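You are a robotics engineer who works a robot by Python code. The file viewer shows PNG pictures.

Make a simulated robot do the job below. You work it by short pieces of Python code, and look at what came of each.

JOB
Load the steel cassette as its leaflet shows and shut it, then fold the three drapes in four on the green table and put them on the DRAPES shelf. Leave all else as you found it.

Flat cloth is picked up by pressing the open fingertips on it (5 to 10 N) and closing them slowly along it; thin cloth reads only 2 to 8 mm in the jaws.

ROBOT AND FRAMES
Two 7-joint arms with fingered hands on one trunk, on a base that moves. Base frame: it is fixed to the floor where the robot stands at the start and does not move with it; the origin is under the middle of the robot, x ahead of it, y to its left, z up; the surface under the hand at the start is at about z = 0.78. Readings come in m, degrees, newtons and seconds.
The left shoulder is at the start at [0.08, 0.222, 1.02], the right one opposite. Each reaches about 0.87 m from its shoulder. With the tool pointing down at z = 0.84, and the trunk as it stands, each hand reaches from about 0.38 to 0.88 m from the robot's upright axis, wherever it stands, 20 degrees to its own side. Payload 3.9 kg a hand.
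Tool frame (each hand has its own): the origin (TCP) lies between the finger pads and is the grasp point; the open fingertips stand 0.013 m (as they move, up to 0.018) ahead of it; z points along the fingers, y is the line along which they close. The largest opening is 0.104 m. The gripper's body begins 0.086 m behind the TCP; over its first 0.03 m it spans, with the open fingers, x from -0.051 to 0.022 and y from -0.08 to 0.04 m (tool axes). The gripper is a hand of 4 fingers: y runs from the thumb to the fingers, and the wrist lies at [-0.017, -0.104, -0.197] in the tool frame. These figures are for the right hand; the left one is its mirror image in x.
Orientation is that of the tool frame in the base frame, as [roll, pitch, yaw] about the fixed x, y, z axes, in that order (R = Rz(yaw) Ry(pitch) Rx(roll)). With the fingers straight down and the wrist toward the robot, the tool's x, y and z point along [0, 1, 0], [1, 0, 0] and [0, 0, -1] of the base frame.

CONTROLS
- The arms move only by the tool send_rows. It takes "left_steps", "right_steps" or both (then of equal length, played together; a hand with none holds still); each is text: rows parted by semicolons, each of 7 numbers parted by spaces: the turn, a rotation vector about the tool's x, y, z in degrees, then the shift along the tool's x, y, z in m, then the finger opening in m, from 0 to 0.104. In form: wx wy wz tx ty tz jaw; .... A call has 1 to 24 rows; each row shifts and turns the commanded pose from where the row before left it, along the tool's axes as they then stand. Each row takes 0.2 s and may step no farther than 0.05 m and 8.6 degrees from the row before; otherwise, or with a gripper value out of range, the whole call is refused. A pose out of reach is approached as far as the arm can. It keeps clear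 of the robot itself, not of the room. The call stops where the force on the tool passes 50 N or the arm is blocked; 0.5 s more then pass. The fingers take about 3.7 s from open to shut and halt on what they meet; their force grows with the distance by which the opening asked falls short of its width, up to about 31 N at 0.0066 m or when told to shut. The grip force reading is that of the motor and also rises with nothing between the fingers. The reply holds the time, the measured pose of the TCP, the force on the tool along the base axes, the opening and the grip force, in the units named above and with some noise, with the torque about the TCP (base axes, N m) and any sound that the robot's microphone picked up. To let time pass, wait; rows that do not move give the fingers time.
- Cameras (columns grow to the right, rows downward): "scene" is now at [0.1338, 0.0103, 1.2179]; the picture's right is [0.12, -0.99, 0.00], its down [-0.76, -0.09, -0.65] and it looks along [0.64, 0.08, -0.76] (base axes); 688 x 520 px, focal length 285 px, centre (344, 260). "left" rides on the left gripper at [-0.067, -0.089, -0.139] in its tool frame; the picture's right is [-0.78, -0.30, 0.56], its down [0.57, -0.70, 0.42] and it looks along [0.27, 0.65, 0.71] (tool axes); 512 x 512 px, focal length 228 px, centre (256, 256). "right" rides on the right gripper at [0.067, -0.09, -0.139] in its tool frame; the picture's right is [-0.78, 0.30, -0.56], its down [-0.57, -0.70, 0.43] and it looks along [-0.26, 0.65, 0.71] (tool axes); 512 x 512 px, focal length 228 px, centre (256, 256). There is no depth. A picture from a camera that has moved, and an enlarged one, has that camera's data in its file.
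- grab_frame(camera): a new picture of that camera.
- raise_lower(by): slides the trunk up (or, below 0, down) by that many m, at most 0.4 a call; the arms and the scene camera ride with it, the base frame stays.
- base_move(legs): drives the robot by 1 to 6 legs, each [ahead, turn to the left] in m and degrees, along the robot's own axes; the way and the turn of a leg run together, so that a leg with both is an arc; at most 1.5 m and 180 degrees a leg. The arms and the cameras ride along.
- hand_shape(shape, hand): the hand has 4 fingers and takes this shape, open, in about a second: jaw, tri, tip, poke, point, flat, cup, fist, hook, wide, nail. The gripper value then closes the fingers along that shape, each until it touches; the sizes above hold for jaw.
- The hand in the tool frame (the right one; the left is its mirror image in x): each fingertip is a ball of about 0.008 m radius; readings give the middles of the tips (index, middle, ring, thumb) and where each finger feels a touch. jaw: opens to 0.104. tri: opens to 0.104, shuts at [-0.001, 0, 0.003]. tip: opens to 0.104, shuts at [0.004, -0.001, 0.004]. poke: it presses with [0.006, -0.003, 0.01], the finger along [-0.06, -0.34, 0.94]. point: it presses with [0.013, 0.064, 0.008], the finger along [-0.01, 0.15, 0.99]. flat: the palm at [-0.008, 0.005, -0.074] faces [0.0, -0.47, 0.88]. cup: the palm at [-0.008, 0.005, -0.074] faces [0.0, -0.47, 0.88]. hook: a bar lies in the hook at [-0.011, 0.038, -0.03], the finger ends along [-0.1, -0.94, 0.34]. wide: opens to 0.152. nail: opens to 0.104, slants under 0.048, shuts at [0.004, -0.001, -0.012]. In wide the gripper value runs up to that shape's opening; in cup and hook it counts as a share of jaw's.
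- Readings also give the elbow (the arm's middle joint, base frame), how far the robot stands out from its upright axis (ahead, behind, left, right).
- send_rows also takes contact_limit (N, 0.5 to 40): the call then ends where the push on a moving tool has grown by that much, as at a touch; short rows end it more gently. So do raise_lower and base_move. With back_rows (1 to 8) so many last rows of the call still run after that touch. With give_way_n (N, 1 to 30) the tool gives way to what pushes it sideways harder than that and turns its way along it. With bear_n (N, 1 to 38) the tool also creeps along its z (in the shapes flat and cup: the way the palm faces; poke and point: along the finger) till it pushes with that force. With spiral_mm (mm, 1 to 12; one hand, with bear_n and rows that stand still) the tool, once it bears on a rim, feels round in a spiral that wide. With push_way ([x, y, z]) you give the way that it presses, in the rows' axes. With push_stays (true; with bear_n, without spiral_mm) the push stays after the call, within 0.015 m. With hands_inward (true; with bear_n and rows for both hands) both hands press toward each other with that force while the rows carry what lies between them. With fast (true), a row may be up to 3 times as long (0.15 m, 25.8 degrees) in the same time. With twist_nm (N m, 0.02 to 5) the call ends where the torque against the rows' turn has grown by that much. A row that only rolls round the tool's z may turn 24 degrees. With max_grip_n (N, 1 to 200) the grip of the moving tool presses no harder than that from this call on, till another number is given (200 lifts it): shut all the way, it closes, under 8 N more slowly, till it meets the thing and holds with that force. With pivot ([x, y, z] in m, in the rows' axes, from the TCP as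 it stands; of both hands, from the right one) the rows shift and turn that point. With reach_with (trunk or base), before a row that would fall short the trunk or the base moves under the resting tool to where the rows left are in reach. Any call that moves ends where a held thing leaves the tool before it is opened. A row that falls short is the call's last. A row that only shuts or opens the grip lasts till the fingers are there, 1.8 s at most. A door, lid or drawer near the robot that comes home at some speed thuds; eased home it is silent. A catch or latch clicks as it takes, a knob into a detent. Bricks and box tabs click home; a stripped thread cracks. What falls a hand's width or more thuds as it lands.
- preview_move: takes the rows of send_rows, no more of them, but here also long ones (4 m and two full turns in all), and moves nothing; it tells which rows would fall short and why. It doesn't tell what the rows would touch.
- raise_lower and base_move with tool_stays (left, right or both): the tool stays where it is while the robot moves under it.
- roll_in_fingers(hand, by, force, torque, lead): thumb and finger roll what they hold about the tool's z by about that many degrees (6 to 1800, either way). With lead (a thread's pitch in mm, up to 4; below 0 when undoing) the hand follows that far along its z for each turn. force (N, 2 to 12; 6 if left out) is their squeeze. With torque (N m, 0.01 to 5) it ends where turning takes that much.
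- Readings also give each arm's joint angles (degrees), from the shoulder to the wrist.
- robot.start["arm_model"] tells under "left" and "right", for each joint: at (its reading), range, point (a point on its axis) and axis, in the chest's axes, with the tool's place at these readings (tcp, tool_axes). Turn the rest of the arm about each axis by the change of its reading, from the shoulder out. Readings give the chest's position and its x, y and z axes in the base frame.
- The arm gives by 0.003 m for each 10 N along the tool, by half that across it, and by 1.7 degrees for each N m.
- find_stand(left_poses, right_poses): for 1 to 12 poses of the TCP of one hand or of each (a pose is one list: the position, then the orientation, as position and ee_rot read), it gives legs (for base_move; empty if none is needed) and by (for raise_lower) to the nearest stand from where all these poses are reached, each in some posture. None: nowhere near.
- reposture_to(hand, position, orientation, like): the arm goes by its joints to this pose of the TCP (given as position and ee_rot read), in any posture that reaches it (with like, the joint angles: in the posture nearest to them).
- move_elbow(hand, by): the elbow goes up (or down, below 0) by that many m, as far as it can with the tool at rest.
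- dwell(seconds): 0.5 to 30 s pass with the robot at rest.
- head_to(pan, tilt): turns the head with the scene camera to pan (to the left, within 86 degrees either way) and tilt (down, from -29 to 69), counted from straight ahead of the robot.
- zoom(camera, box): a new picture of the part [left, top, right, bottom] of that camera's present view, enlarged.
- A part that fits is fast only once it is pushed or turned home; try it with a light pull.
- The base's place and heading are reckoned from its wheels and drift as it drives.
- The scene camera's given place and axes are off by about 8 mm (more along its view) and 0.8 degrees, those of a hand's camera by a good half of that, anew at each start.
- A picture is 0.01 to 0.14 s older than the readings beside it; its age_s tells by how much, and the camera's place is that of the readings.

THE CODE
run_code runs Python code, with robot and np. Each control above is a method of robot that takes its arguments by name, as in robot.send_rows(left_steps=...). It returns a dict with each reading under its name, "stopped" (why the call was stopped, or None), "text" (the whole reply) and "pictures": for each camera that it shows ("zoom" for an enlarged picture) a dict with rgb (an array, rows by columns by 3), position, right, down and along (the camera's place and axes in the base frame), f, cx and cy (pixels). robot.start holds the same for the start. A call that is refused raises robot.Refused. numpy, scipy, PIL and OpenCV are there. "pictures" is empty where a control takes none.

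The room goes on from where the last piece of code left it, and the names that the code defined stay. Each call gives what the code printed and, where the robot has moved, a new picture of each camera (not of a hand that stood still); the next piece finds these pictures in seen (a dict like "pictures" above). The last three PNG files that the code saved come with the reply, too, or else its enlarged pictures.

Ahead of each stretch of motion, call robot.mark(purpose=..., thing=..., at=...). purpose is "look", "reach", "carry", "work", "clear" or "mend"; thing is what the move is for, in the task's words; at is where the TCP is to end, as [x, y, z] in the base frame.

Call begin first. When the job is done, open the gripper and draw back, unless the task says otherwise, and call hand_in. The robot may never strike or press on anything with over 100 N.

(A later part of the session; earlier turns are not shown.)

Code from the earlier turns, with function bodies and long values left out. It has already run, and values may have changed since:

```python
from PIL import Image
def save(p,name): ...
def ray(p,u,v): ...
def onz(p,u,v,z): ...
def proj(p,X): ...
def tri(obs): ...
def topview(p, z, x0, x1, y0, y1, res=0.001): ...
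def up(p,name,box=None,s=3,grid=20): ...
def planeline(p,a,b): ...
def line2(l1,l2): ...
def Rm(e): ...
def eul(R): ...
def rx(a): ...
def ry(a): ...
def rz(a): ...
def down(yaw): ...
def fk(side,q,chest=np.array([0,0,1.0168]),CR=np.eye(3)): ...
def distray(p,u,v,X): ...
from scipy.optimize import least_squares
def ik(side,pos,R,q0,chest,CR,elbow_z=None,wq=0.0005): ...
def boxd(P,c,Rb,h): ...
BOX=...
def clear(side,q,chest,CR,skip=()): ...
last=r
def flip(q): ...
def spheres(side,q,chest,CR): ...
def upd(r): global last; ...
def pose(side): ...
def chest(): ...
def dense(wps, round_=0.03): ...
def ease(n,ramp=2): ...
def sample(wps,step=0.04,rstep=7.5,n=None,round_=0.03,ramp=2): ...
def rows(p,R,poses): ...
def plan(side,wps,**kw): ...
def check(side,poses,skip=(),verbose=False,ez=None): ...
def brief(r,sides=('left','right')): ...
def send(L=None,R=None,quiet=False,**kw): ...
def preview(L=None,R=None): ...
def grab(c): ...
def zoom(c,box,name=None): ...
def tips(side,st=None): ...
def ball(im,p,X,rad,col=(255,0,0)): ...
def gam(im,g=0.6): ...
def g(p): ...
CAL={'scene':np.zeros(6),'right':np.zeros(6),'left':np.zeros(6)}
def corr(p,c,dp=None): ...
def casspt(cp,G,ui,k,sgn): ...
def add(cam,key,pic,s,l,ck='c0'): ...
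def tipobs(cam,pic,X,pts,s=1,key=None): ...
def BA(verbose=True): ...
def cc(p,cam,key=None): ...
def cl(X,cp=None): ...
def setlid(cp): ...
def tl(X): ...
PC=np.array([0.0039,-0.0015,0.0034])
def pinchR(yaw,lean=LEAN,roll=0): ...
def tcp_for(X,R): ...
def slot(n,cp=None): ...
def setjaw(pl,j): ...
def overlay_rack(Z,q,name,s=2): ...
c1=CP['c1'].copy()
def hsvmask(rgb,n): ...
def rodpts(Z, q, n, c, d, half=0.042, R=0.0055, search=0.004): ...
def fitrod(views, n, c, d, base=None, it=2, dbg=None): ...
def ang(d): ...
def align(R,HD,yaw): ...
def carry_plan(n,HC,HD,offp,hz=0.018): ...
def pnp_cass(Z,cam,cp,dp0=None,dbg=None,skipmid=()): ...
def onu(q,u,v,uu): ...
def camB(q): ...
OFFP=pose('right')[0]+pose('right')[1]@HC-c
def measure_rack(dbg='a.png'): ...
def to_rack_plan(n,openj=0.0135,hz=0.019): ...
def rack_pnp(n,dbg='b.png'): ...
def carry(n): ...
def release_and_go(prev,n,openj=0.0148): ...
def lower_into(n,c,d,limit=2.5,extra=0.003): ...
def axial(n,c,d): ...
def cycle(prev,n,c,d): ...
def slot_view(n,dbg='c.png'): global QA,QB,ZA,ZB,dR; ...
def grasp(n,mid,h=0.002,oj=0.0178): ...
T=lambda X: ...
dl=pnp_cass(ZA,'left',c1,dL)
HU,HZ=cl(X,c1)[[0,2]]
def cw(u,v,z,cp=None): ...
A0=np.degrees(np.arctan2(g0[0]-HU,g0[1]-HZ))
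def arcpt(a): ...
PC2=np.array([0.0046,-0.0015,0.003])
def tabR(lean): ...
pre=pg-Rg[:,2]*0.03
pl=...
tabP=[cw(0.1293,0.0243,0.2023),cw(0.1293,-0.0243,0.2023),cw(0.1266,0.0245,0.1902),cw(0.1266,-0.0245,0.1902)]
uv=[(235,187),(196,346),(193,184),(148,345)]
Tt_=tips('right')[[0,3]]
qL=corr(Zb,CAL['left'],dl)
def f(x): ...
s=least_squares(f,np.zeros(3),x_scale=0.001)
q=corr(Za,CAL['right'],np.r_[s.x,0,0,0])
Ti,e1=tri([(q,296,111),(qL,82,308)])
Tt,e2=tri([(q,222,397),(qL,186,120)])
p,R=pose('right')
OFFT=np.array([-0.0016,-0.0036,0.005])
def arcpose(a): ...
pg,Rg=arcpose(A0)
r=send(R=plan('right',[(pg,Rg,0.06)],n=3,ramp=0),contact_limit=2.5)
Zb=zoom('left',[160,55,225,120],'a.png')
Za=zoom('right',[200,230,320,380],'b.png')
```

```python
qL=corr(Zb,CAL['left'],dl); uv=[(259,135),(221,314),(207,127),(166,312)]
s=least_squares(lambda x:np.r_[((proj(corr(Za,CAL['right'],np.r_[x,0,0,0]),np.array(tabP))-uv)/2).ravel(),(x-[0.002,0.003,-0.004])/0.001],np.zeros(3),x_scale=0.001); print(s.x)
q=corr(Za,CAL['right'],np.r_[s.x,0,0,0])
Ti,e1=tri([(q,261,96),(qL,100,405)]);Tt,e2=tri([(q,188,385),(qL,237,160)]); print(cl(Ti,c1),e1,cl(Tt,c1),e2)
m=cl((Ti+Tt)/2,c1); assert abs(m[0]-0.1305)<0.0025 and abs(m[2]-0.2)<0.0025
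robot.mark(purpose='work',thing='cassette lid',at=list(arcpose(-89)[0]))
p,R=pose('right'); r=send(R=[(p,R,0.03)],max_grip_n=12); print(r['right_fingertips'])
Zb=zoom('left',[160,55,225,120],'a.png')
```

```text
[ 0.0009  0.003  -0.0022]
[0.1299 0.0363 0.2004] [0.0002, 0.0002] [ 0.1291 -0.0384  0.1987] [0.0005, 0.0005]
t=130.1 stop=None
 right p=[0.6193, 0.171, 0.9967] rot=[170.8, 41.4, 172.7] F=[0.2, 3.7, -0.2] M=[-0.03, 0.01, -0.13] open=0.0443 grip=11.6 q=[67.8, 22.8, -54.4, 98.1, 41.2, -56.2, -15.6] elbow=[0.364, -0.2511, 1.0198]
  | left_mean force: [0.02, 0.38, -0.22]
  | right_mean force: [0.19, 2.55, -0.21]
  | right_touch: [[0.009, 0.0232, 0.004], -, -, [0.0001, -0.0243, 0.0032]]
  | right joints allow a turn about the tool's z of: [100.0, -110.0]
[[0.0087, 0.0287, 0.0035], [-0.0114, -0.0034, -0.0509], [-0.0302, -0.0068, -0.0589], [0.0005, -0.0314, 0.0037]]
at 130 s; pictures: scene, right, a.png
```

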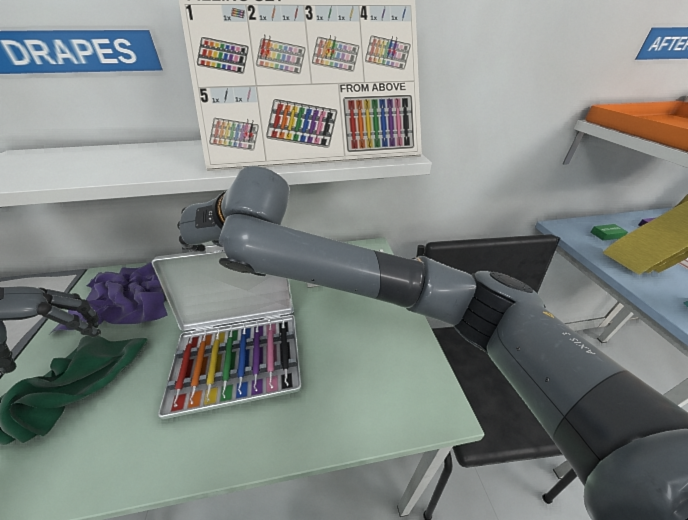

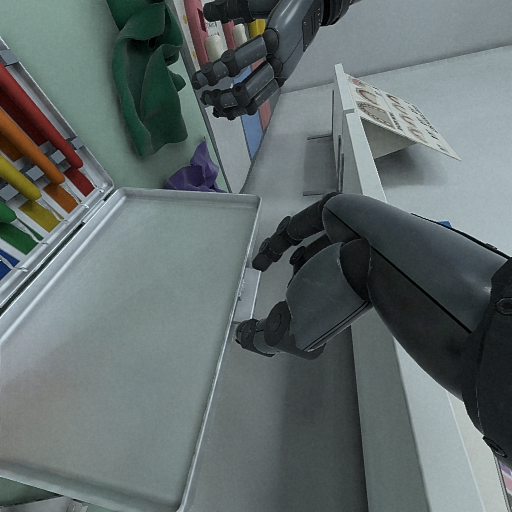

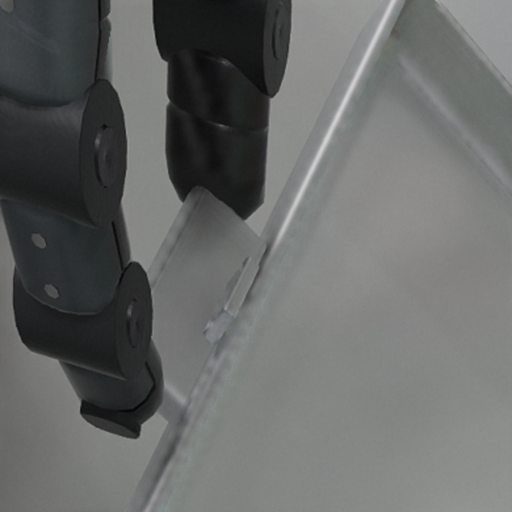

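```python
p,R=pose('right'); dd=p-arcpose(A0)[0]+[0,0.0005,0]; print(dd)
def arcrows(angs): 
    out=[]
    for a in angs:
        pp,RR=arcpose(a); out.append((pp+dd*np.interp(a,[-90,A0],[0.5,1]),RR,0.03))
    return out
r=send(R=arcrows([9,4,-3,-11,-19,-27,-34,-39])); print(r['right_fingertips'])
```

```text
[-0.0006  0.0017 -0.0009]
t=132.1 stop=None
 right p=[0.4619, 0.1579, 0.9557] rot=[174.7, 27.9, 175.0] F=[0.2, 4.1, -1.0] M=[-0.12, 0.01, 0.0] open=0.0436 grip=12.1 q=[59.8, 26.1, -56.9, 123.0, 41.1, -72.3, 1.8] elbow=[0.3459, -0.278, 0.986]
  | right_touch: [[0.0074, 0.0251, 0.0042], -, -, [-0.0009, -0.0252, 0.0018]]
  | right joints allow a turn about the tool's z of: [100.0, -200.0]
[[0.0087, 0.0287, 0.0035], [-0.0109, -0.0027, -0.0574], [-0.0308, -0.0053, -0.0646], [-0.0003, -0.0299, 0.0028]]
at 132 s; pictures: scene, right
```

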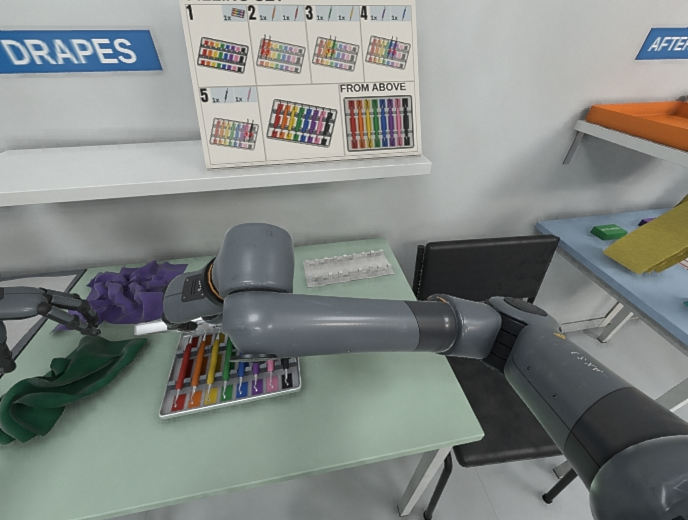

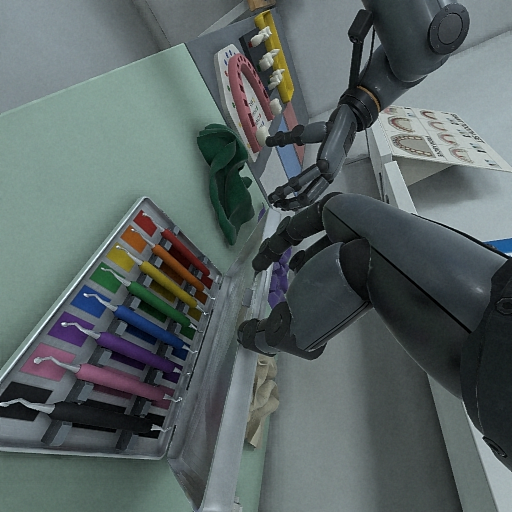

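```python
dd=dd+[0,0.0012,0]
r=send(R=arcrows([-43,-50,-58,-66,-73,-79,-83]))
r=send(R=arcrows([-86,-88,-90,-91.5]),contact_limit=5)
p,R=pose('right'); print(cl(p+R@PC2-OFFP,c1))
Zb=zoom('left',[330,90,460,220],'a.png'); Za=zoom('right',[170,210,350,390],'b.png')
```

```text
t=133.1 stop=stopped in row 3 (right hand): the held thing left the tool; the commanded pose is now the measured one
 right p=[0.438, 0.1559, 0.9283] rot=[174.7, 25.4, 175.0] F=[0.1, 0.6, -0.4] M=[-0.07, 0.04, -0.02] open=0.0284 grip=0.0 q=[56.3, 26.2, -59.7, 125.6, 38.4, -72.0, 4.2] elbow=[0.336, -0.2829, 0.9689]
  | right_touch: [-, -, -, [-0.006, -0.0234, -0.0043]]
  | right joints allow a turn about the tool's z of: [100.0, -200.0]
  | stopped in row 3 (right hand): the held thing left the tool; the commanded pose is now the measured one
Traceback (most recent call last):
  File "code66", line 3, in <module>
    r=send(R=arcrows([-86,-88,-90,-91.5]),contact_limit=5)
  File "code14", line 100, in send
    r=upd(robot.send_rows(**a,**kw)); LOG.append(r['text'])
          ~~~~~~~~~~~~~~~^^^^^^^^^^
Refused: row 1 steps farther than a row can; nothing moved
at 133 s; pictures: scene, right
```

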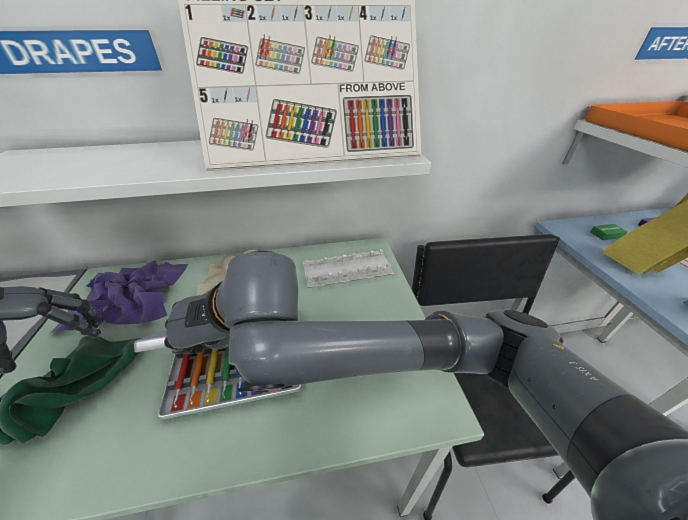

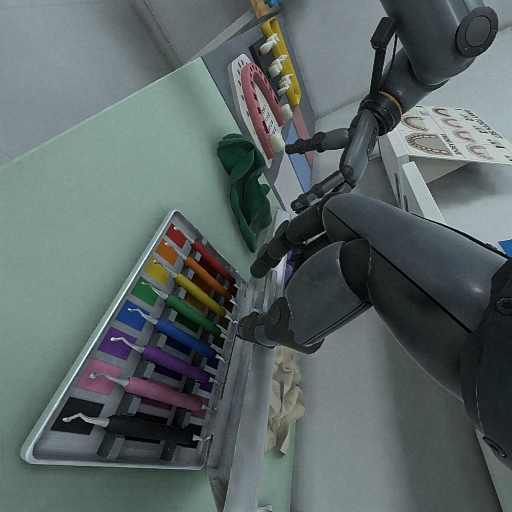

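```python
print(last['text'])
Lq=grab('left'); save(Lq,'a.png')
Za=zoom('right',[200,230,330,360],'b.png'); Image.fromarray(gam(Za['rgb'])).save('b.png')
u=proj(corr(Lq,CAL['left'],dl),pose('right')[0]); print(u)
Zb=zoom('left',[u[0]-50,max(0,u[1]-40),u[0]+50,max(0,u[1]-40)+100],'c.png')
```

```text
t: 133.1
left_position: [0.4789, 0.4323, 0.9107]
left_ee_rot: [180.0, 0.0, 35.2]
left_force: [0.2, 0.5, -0.1]
left_moment: [-0.07, 0.03, -0.03]
left_opening: 0.0931
left_grip_force: 0.1
left_shape: jaw
left_fingertips: [[-0.0121, 0.0536, 0.0042], [0.011, 0.0551, 0.0046], [0.0337, 0.0557, 0.0], [0.0005, -0.0561, 0.0019]]
left_joint angles: [-3.0, 74.6, 18.6, 106.2, 104.1, -81.3, -41.9]
left_elbow: [0.089, 0.5049, 1.0268]
right_position: [0.438, 0.1559, 0.9283]
right_ee_rot: [174.7, 25.4, 175.0]
right_force: [0.1, 0.6, -0.4]
right_moment: [-0.07, 0.04, -0.02]
right_opening: 0.0284
right_grip_force: 0.0
right_shape: tip
right_fingertips: [[0.0084, 0.0221, 0.0033], [-0.0105, -0.0035, -0.0453], [-0.0297, -0.0069, -0.0539], [0.0006, -0.0272, 0.0042]]
right_touch: [-, -, -, [-0.006, -0.0234, -0.0043]]
right_joint angles: [56.3, 26.2, -59.7, 125.6, 38.4, -72.0, 4.2]
right_elbow: [0.336, -0.2829, 0.9689]
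right joints allow a turn about the tool's z of: [100.0, -200.0]
trunk travel left (down, up): [-0.549, 0.391]
robot x, y, heading: [0.0, -0.0014, 0.1]
stands out: [0.55, 0.24, 0.58, 0.35]
chest position: [0.0003, 0.0004, 1.0959]
chest axes: [[1.0, -0.0003, -0.0002], [0.0003, 1.0, -0.0002], [0.0002, 0.0002, 1.0]]
head pan, tilt: [-8.0, 38.1]
stopped in row 3 (right hand): the held thing left the tool; the commanded pose is now the measured one
[330.3248  52.0774]
at 133 s; pictures: a.png, b.png, c.png
```

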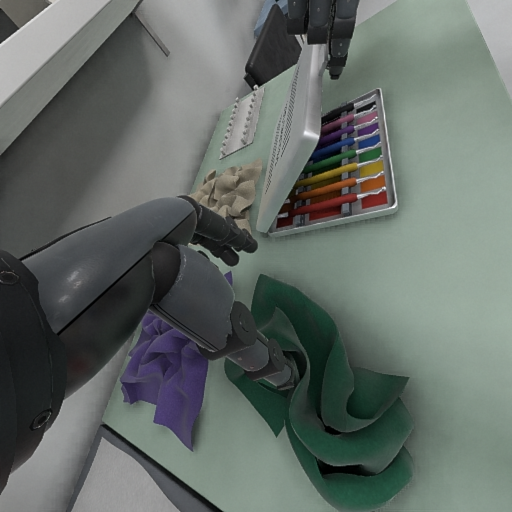

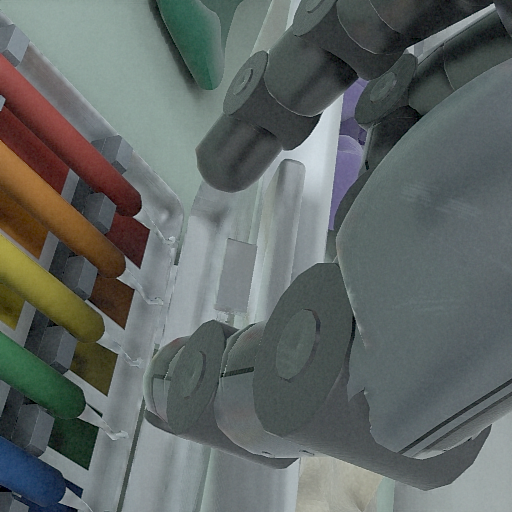

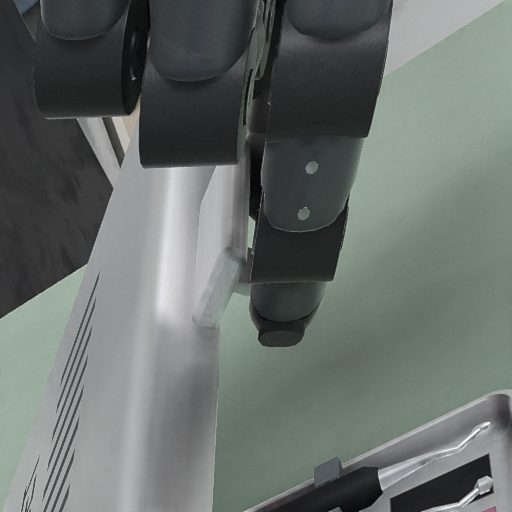

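```python
p,R=pose('right'); m=cl(p+R@PC2-(OFFP+OFFT)/2,c1); a_now=np.degrees(np.arctan2(m[0]-HU,m[2]-HZ)); print(m,a_now,np.hypot(m[0]-HU,m[2]-HZ))
robot.mark(purpose='mend',thing='cassette lid',at=list(arcpose(-56)[0]))
dd=p-arcpose(a_now)[0]
r=send(R=arcrows([a_now-2.5,a_now-6]))
Lq2=grab('left'); Image.fromarray(np.hstack([Lq['rgb'][:256,200:456],Lq2['rgb'][:256,200:456]])).resize((1024,512)).save('a.png')
```

```text
[-0.0557  0.0006  0.1332] -50.28004840222984 0.19142762572640712
t=133.9 stop=None
 right p=[0.4263, 0.1548, 0.9124] rot=[175.2, 23.5, 175.2] F=[-0.1, 0.2, -0.5] M=[-0.07, 0.03, -0.03] open=0.0313 grip=0.1 q=[54.5, 26.2, -61.2, 126.4, 37.7, -72.0, 5.3] elbow=[0.3311, -0.2851, 0.961]
  | right_touch: [-, -, -, [-0.0073, -0.0229, -0.0048]]
  | right joints allow a turn about the tool's z of: [100.0, -210.0]
at 134 s; pictures: scene, right, a.png
```

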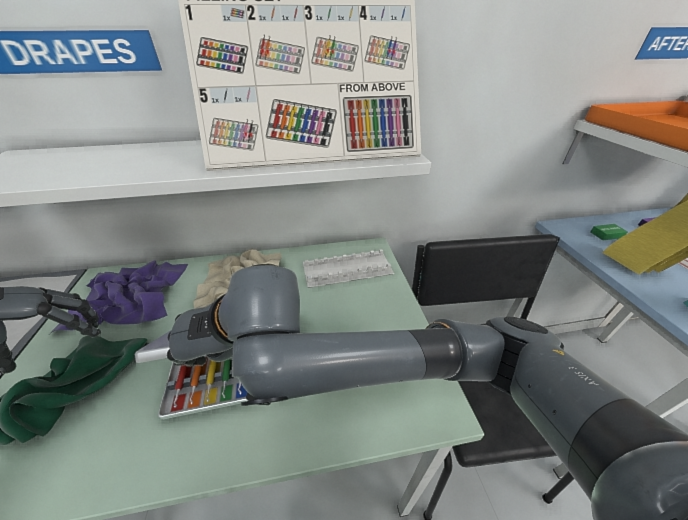

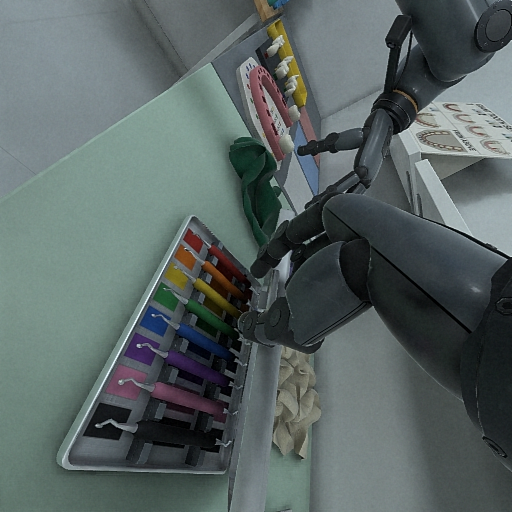

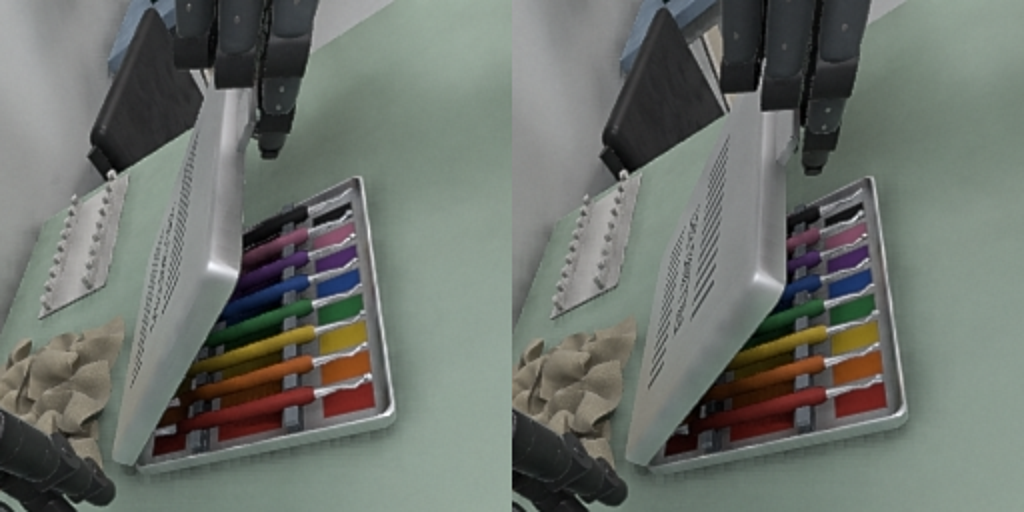

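```python
def ride(a,rad,lean=-23):
    R=tabR(lean); X=cw(HU+rad*np.sin(np.radians(a)),0,HZ+rad*np.cos(np.radians(a))); f=np.interp(a,[-90,A0],[0,1])
    return (X-R@PC2+OFFP*(1-f)+OFFT*f,R,0.014)
pl=[ride(a,np.interp(a,[-90,-56],[0.1965,0.1915])) for a in [-59,-64,-70,-76,-81,-85,-88,-90]]
preview(R=pl)
robot.mark(purpose='work',thing='cassette lid',at=list(pl[-1][0]))
r=send(R=pl,contact_limit=4)
p,R=pose('right'); print(cl(p+R@PC2-OFFP,c1))
Zb=zoom('left',[330,70,450,190],'a.png')
```

```text
every row is in reach
right fingertips at the last pose, as now bent (base frame): [[0.386, 0.175, 0.798], [0.383, 0.145, 0.85], [0.397, 0.14, 0.865], [0.391, 0.128, 0.799]]
t=139.0 stop=None
 right p=[0.3905, 0.1516, 0.8033] rot=[175.8, 22.6, 175.2] F=[-3.1, 0.7, -0.7] M=[-0.08, -0.01, -0.1] open=0.0151 grip=0.1 q=[43.2, 27.0, -73.8, 124.4, 21.1, -63.5, 7.4] elbow=[0.2879, -0.3021, 0.9109]
  | right_touch: [-, -, -, [-0.0063, -0.0209, -0.0116]]
  | right joints allow a turn about the tool's z of: [90.0, -220.0]
[-0.106  -0.0002  0.0103]
at 139 s; pictures: scene, right, a.png
```

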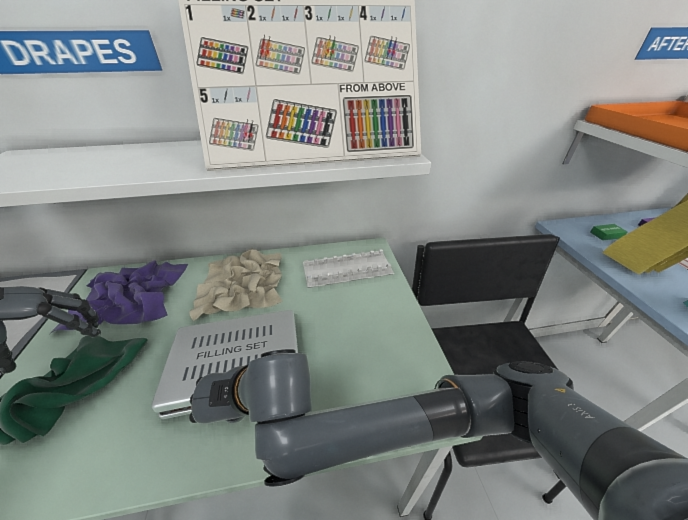

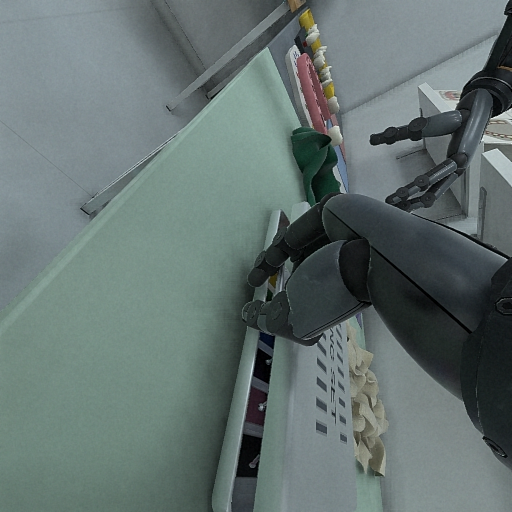

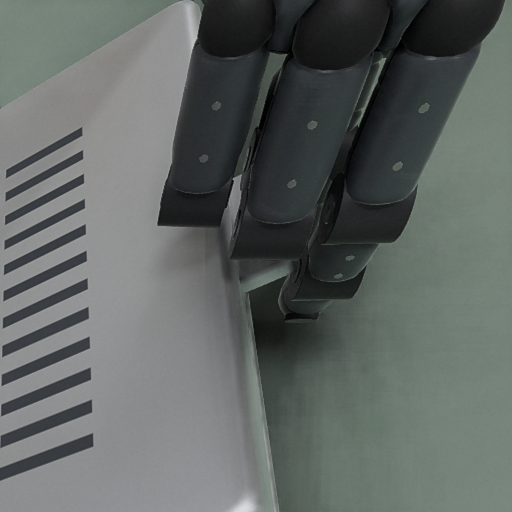

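```python
p,R=pose('right'); ex=rz(c1[3])@np.array([1.,0,0])
r=send(R=[(p-ex*0.003,R,0.014),(p-ex*0.006,R,0.014),(p-ex*0.009,R,0.014),(p-ex*0.012,R,0.014)])
Za=zoom('right',[200,200,340,400],'a.png')
Rp=tabR(-10); tgt=cw(-0.078,0,0.052)-Rp@PC+OFFP
robot.mark(purpose='reach',thing='cassette lid',at=list(tgt-[0,0,0.016]))
p,R=pose('right')
pl=setjaw(plan('right',[(p+[0,0,0.04],R,0.002),(tgt,Rp,0.002)],step=0.025,round_=0.015),0.002)
r=send(R=pl)
Zb=zoom('left',[300,70,440,230],'b.png'); zoom('scene',[140,300,310,430],'c.png')
```

```text
t=140.3 stop=None
 right p=[0.3794, 0.1508, 0.804] rot=[175.8, 22.7, 175.3] F=[0.1, 0.7, -0.2] M=[-0.08, 0.04, -0.02] open=0.0121 grip=0.1 q=[42.5, 26.9, -74.6, 125.9, 19.6, -64.6, 8.2] elbow=[0.2851, -0.3029, 0.908]
  | right joints allow a turn about the tool's z of: [90.0, -220.0]
  | heard: click
t=142.2 stop=None
 right p=[0.4179, 0.1547, 0.8446] rot=[177.2, 9.5, 175.9] F=[0.3, 0.1, 0.0] M=[-0.02, 0.04, 0.01] open=0.0 grip=2.3 q=[50.1, 25.4, -61.7, 119.4, 47.8, -67.6, 2.6] elbow=[0.317, -0.287, 0.94]
  | right joints allow a turn about the tool's z of: [100.0, -190.0]
at 142 s; pictures: scene, right, a.png, b.png, c.png
```

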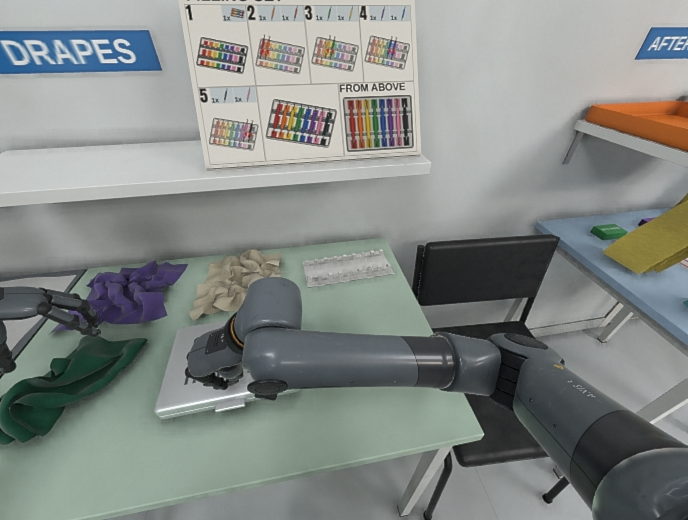

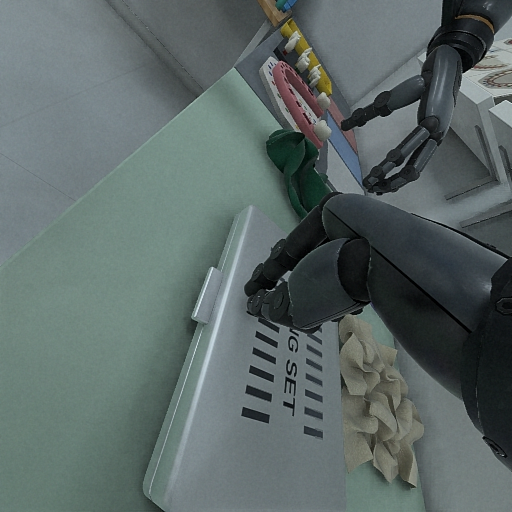

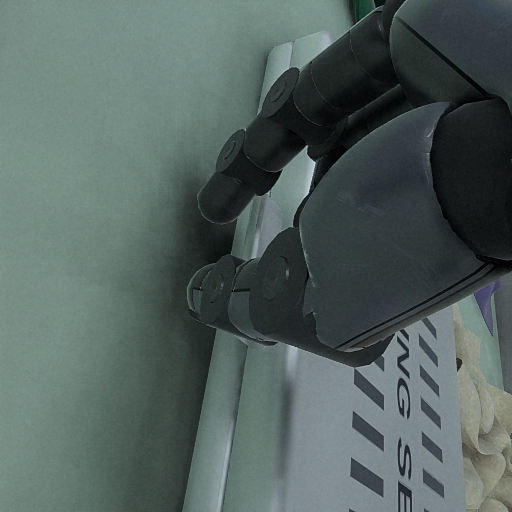

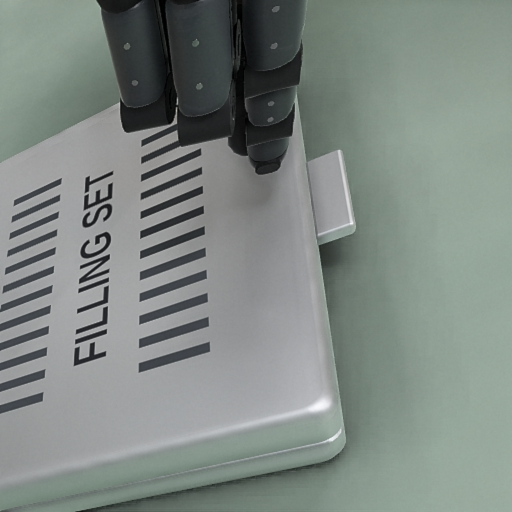

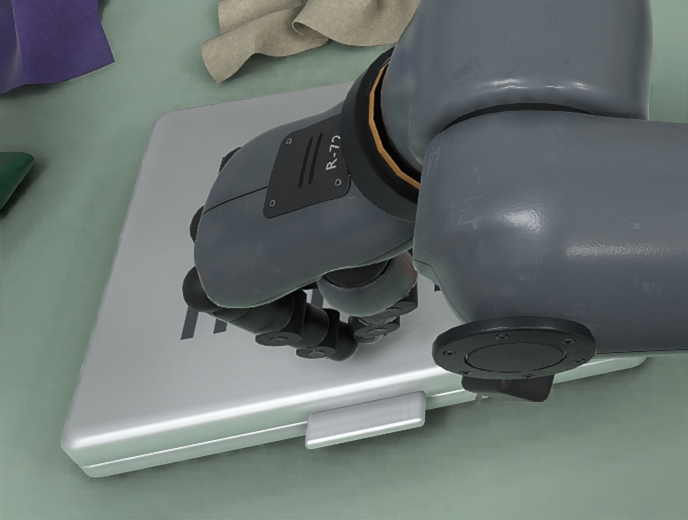

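```python
p,R=pose('right'); robot.mark(purpose='work',thing='cassette lid',at=list(p-[0,0,0.018]))
r=send(R=[(p-[0,0,z],R,0.002) for z in (0.008,0.014,0.018,0.022,0.026)],contact_limit=8)
print(cl(pose('right')[0]+R@PC-OFFP,c1))
del BOX['lid'],BOX['tab']
BOX['cass']=(cw(0,0,0.013),rz(c1[3]),np.array([0.092,0.124,0.015]))
Rl=down(c1[3]+90+6); start=cw(0,0.124+0.014+0.012,0.013+0.002); goal=np.array([0.533,-0.003,0])-np.r_[c1[:2],0]
p,R=pose('right')
plL=plan('left',[(start+[0,0.015,0.06],Rl,0.094),(start,Rl,0.094)],step=0.035)
Rpark=rz(-20)@ry(-10)@down(180)
plR=plan('right',[(p+[0,0,0.04],R,0.03),([0.46,-0.2,0.93],Rpark,0.06)],n=len(plL)+2)
print(len(plL)); check('left',plL); check('right',plR); preview(L=plL+[(start+goal,Rl,0.094)])
```

```text
t=143.8 stop=stopped in row 5 (right hand): the force on the tool changed by as much as was asked; the commanded pose now lies on the row's line, as far along as the tool got
 right p=[0.4185, 0.1549, 0.8305] rot=[177.3, 9.7, 175.9] F=[0.2, 0.6, 0.2] M=[-0.08, 0.02, 0.0] open=0.0 grip=12.2 q=[49.0, 25.3, -63.0, 118.5, 46.4, -66.2, 2.1] elbow=[0.313, -0.2879, 0.9351]
  | right joints allow a turn about the tool's z of: [100.0, -190.0]
  | stopped in row 5 (right hand): the force on the tool changed by as much as was asked; the commanded pose now lies on the row's line, as far along as the tool got
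[-0.078   0.0007  0.038 ]
13
end q [ -7.  64. -14. 134.  27. -72.  58.] {'shelf': (0.14, 'hand', 0), 'wall': (0.327, 'hand', 1), 'chair': (0.626, 'cam', 12), 'table': (0.03, 'hand', 12), 'cass': (0.019, 'hand', 12)}
end q [ 13.  71.  -2. 138.  88. -73. -20.] {'shelf': (0.19, 'hand', 14), 'wall': (0.389, 'hand', 14), 'chair': (0.267, 'hand', 14), 'table': (0.071, 'hand', 0), 'cass': (0.042, 'hand', 0)}
left hand would fall short: row 14 (row 14: the arm would meet the other arm; short by 0.037 m and 0.0 degrees; the last pose is in reach with the trunk moved by -0.15 m; with reach_with the robot looks for a place from which the rows are in reach)
left fingertips at the last pose, as now bent (base frame): [[0.576, 0.145, 0.799], [0.573, 0.168, 0.799], [0.569, 0.19, 0.803], [0.466, 0.136, 0.801]]
at 144 s; pictures: scene, right
```

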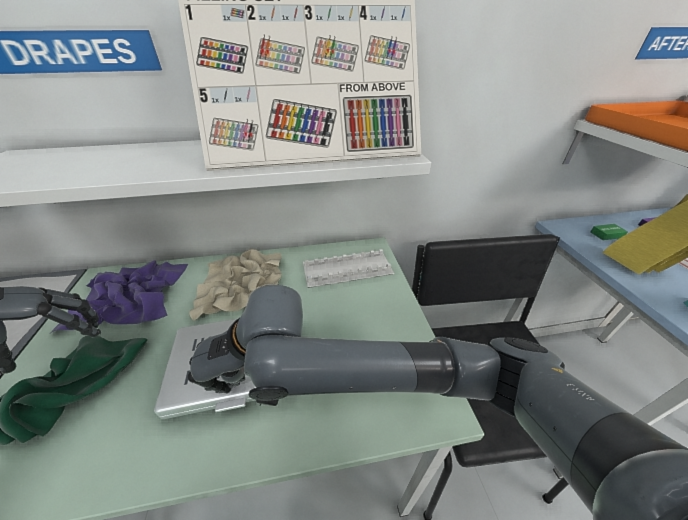

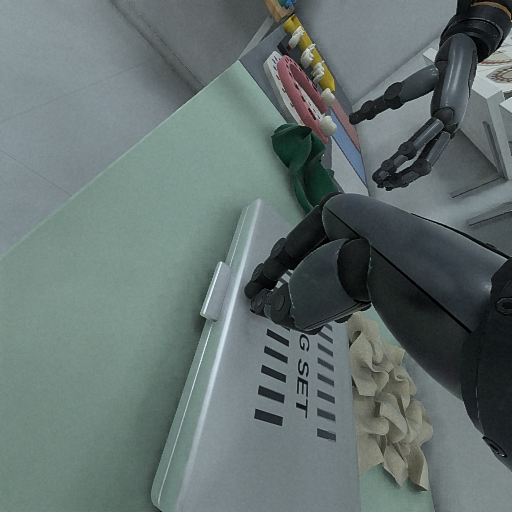

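```python
p,R=pose('right'); Rpark=down(135)
n=17
plR=setjaw(plan('right',[(p+[0,0,0.045],R,0.06),([0.47,-0.2,0.94],Rpark,0.06)],n=n),0.06)
plL=plan('left',[(start+[0,0.015,0.06],Rl,0.094),(start,Rl,0.094)],n=n-3); plL=[(*pose('left'),0.094)]*3+plL
check('right',plR); preview(L=plL,R=plR)
robot.mark(purpose='reach',thing='steel cassette',at=list(start))
r=send(L=plL,R=plR)
assert not r['stopped']
end=start+goal+rz(c1[3])@np.array([0,-0.012,0])
robot.mark(purpose='carry',thing='steel cassette',at=list(end))
r=send(L=plan('left',[(start+rz(c1[3])@np.array([0,-0.014,0]),Rl,0.094),(end,Rl,0.094)],step=0.016,round_=0.005))
```

```text
end q [ 15.  66.  -3. 137.  77. -78.   8.] {'shelf': (0.164, 'hand', 16), 'wall': (0.367, 'hand', 16), 'chair': (0.248, 'hand', 16), 'table': (0.07, 'hand', 0), 'cass': (0.041, 'hand', 0)}
every row is in reach
left fingertips at the last pose, as now bent (base frame): [[0.533, 0.31, 0.799], [0.53, 0.332, 0.799], [0.526, 0.355, 0.803], [0.423, 0.301, 0.8]]
right fingertips at the last pose, as now bent (base frame): [[0.466, -0.195, 0.937], [0.476, -0.21, 0.996], [0.488, -0.225, 1.003], [0.469, -0.205, 0.938]]
t=147.7 stop=None
 left p=[0.4777, 0.3108, 0.8022] rot=[180.0, 0.0, 100.7] F=[0.2, 0.3, 0.0] M=[-0.02, 0.03, -0.03] open=0.0931 grip=0.1 q=[-6.9, 69.7, -15.6, 134.8, 28.2, -69.2, 61.5] elbow=[0.0742, 0.492, 0.9861]
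 right p=[0.4705, -0.2008, 0.9394] rot=[180.0, 0.1, 135.3] F=[0.2, 0.2, -0.1] M=[-0.02, 0.04, 0.01] open=0.0655 grip=0.1 q=[15.0, 68.5, -3.4, 137.4, 78.7, -76.1, 8.4] elbow=[0.1511, -0.4871, 1.002]
  | left joints allow a turn about the tool's z of: [240.0, -100.0]
  | right joints allow a turn about the tool's z of: [140.0, -200.0]
t=151.0 stop=None
 left p=[0.5224, 0.1372, 0.8018] rot=[179.9, -0.1, 100.8] F=[0.6, 4.1, -0.1] M=[-0.04, -0.02, -0.02] open=0.0934 grip=0.0 q=[25.2, 44.8, -45.6, 125.4, 14.7, -91.4, 71.3] elbow=[0.2108, 0.4011, 0.9101]
  | left_touch: [[-0.0191, 0.0493, -0.0105], -, -, [-0.009, -0.0554, -0.0051]]
  | left joints allow a turn about the tool's z of: [250.0, -30.0]
at 151 s; pictures: scene, right, left
```

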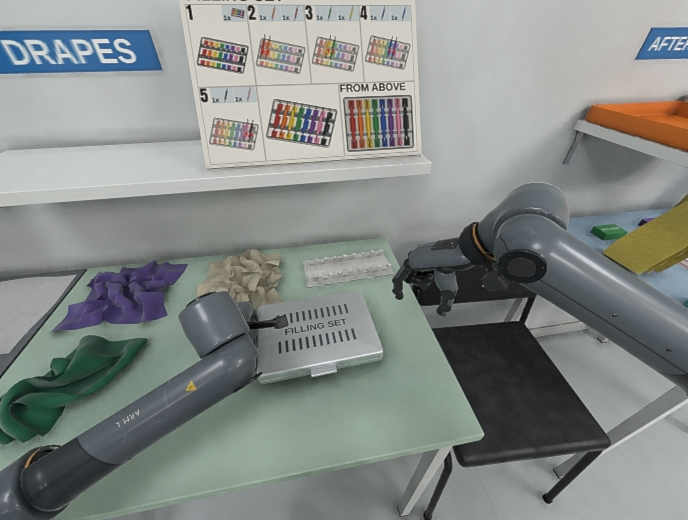

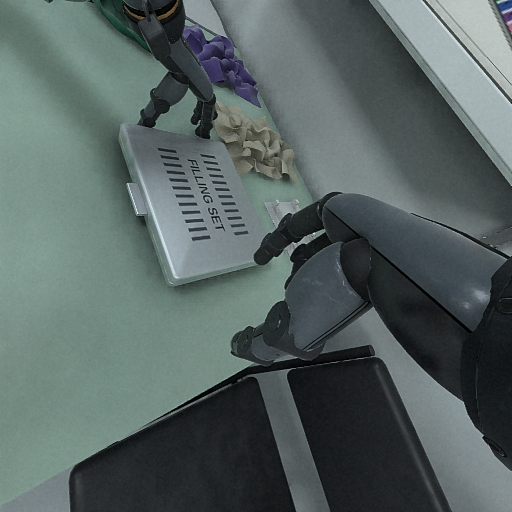

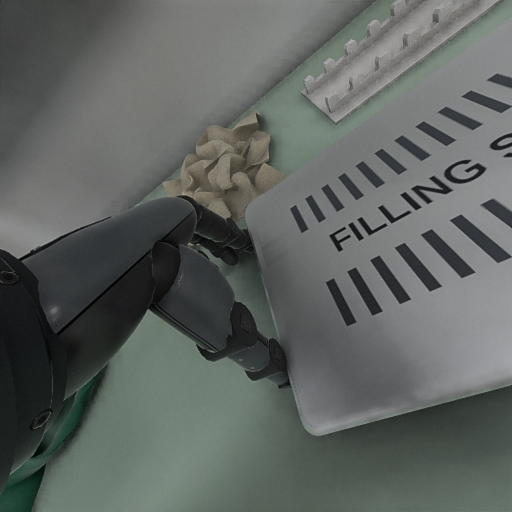

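```python
S6=grab('scene'); s6=cc(S6,'scene','s3')
print('cassette corners',[onz(s6,u,v,0.811) for u,v in [(384,353),(258,376),(362,291.5)]])
Zg=zoom('scene',[0,320,160,450],'a.png'); Zp=zoom('scene',[45,240,200,350],'b.png'); Zb=zoom('scene',[185,235,295,320],'c.png')
```

```text
cassette corners [array([ 0.455, -0.138,  0.811]), array([0.4366, 0.1091, 0.811 ]), array([ 0.6314, -0.1238,  0.811 ])]
at 151 s; pictures: a.png, b.png, c.png
```

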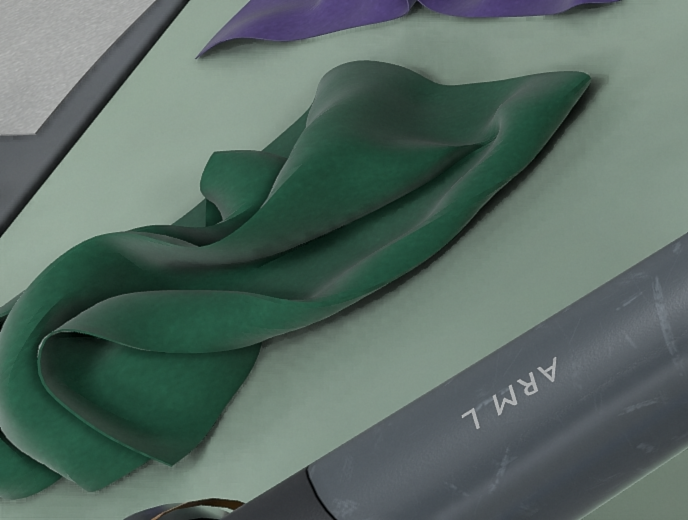

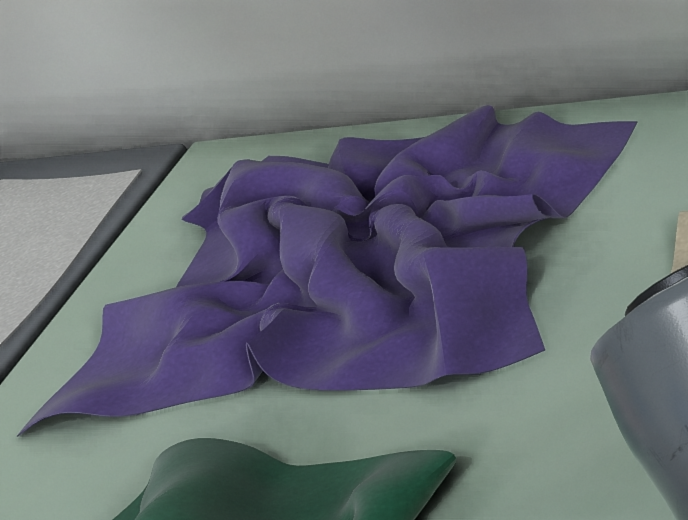

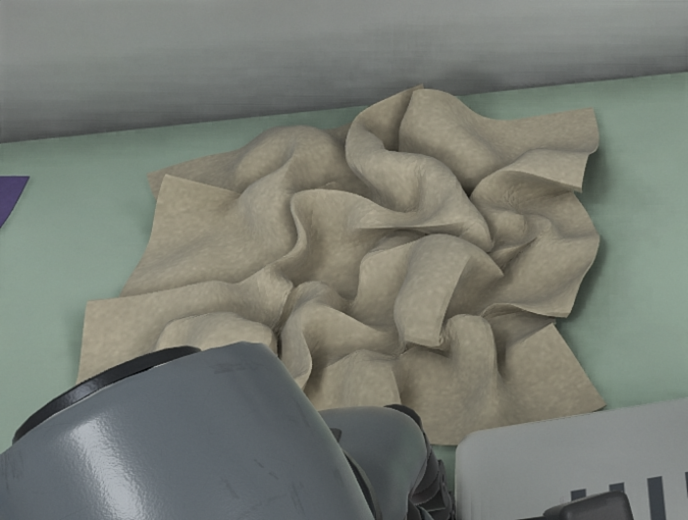

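```python
c2=np.array([0.534,-0.007,0.787,4.7]); BOX['cass']=(cw(0,0,0.013,c2),rz(4.7),np.array([0.092,0.124,0.015]))
p,R=pose('left')
robot.mark(purpose='clear',thing='steel cassette',at=[0.46,0.30,0.96])
pl=plan('left',[(p+[0,0.015,0.03],R,0.094),([0.46,0.30,0.96],down(55),0.06)],step=0.04,round_=0.015); check('left',pl)
r=send(L=pl)
robot.mark(purpose='look',thing='way to the drapes',at=[0.46,0.30,0.96])
r=upd(robot.head_to(pan=80,tilt=35)); print(r['stands out'])
```

```text
end q [  3.  61.  18. 135.  79. -88.   3.] {'shelf': (0.142, 'hand', 6), 'wall': (0.303, 'hand', 0), 'chair': (0.462, 'cam', 0), 'table': (0.042, 'hand', 0), 'cass': (0.028, 'hand', 0)}
t=153.3 stop=None
 left p=[0.4603, 0.2979, 0.9605] rot=[179.7, 0.1, 54.9] F=[0.3, 0.0, 0.0] M=[0.01, 0.03, -0.03] open=0.0585 grip=0.1 q=[-0.8, 67.4, 19.1, 135.1, 82.9, -81.3, 4.2] elbow=[0.095, 0.494, 0.9929]
  | left joints allow a turn about the tool's z of: [190.0, -140.0]
[0.54, 0.24, 0.57, 0.57]
at 155 s; pictures: scene, left
```

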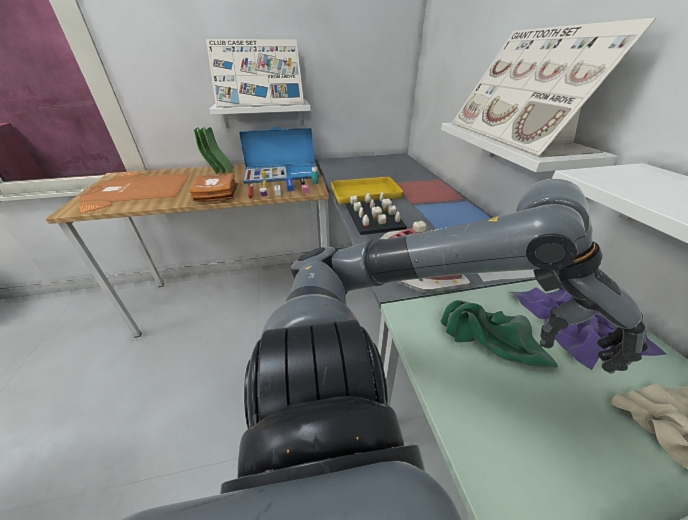

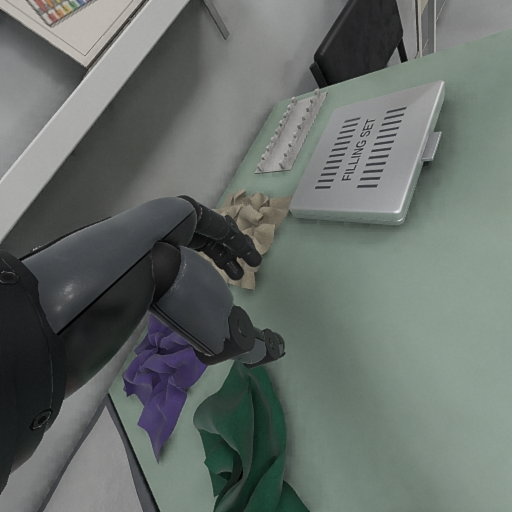

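```python
S7=grab('scene'); s7=cc(S7,'scene')
print('wood table front',onz(s7,48,222,0.78),onz(s7,327,195,0.78),'green FL',onz(s7,380.5,304,0.785),'grey table',onz(s7,330,200,0.78))
print('shelf left front',onz(s7,556,170,1.114),'left back',onz(s7,640,163,1.114))
robot.mark(purpose='reach',thing='drapes',at=[0.33,0.69,0.96])
r=upd(robot.base_move(legs=[[0,107],[0.385,0],[0,-104]])); brief(r); print(r['robot x, y, heading'])
r=upd(robot.head_to(pan=0,tilt=52))
```

```text
wood table front [-0.93    1.2725  0.78  ] [0.1964 1.3592 0.78  ] green FL [0.2547 0.6109 0.785 ] grey table [0.2035 1.3005 0.78  ]
shelf left front [0.6366 0.6352 1.114 ] left back [0.8694 0.6476 1.114 ]
t=166.6 stop=None
 left p=[0.3261, 0.6877, 0.96] rot=[179.9, 0.2, 58.3] F=[0.0, 0.2, 0.0] M=[-0.03, 0.0, -0.01] open=0.0592 grip=0.1 q=[-0.9, 67.4, 19.2, 135.1, 82.9, -81.4, 4.3] elbow=[-0.0492, 0.8619, 0.9932]
 right p=[0.3655, 0.1902, 0.9397] rot=[180.0, 0.1, 138.6] F=[0.0, 0.1, -0.1] M=[-0.01, 0.0, 0.0] open=0.0655 grip=0.1 q=[15.1, 68.5, -3.5, 137.4, 78.8, -76.1, 8.4] elbow=[0.063, -0.1139, 1.002]
[-0.1124, 0.3631, 2.9]
at 168 s; pictures: scene, right, left
```

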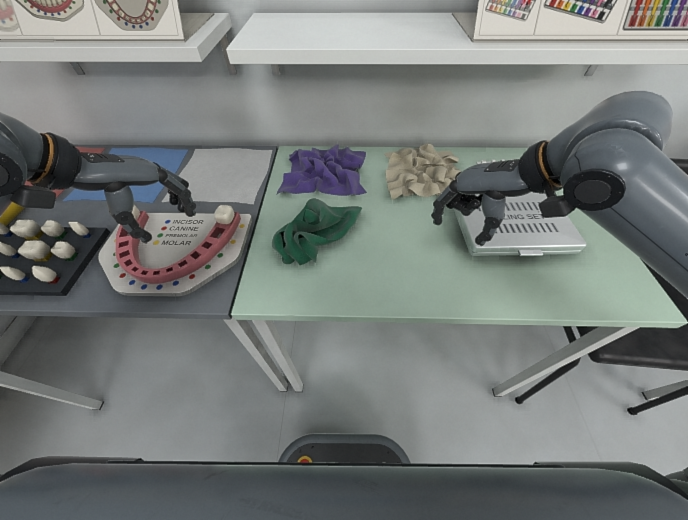

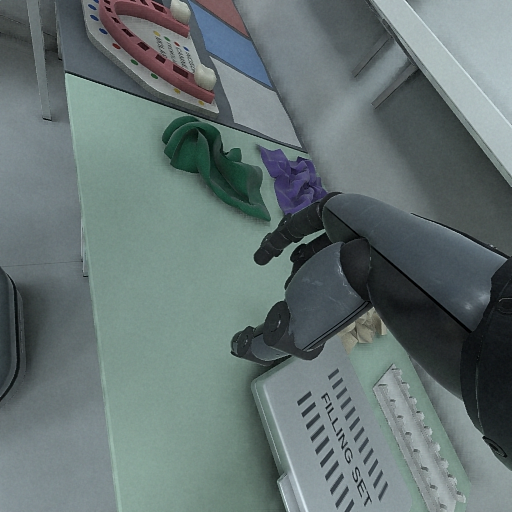

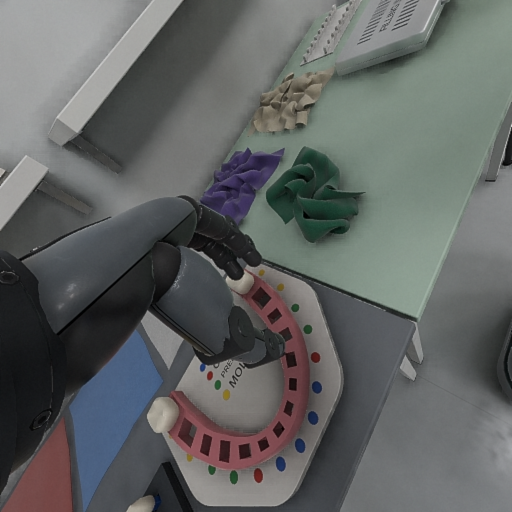

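```python
S8=grab('scene'); s8=cc(S8,'scene'); R8=grab('right'); r8=cc(R8,'right'); L8=grab('left'); l8=cc(L8,'left')
print('FL',tri([(s8,232,316),(r8,65,73),(l8,417,317)]))
print('BL',tri([(s8,278,146.5),(r8,310,156)]))
print('FR',onz(s8,690,325,0.785))
print('shelf FL bottom',tri([(s8,229.5,64),(l8,66,147)]),'top',tri([(s8,226.5,50),(l8,49,132)]))
ZgS=zoom('scene',[265,190,370,270],'a.png'); ZgR=zoom('right',[155,105,280,230],'b.png'); ZgL=zoom('left',[260,140,370,250],'c.png')
for Z,n in [(ZgS,'a.png'),(ZgR,'b.png'),(ZgL,'c.png')]: up(g(Z),n,None,1.6,40)
```

```text
FL (array([0.2483, 0.6103, 0.7768]), [0.0019, 0.0025, 0.0021])
BL (array([0.8538, 0.6439, 0.7791]), [0.0026, 0.0026])
FR [ 0.2887 -0.2766  0.785 ]
shelf FL bottom (array([0.6558, 0.6462, 1.0816]), [0.0048, 0.0048]) top (array([0.6541, 0.643 , 1.1046]), [0.0035, 0.0035])
at 168 s; pictures: a.png, b.png, c.png
```

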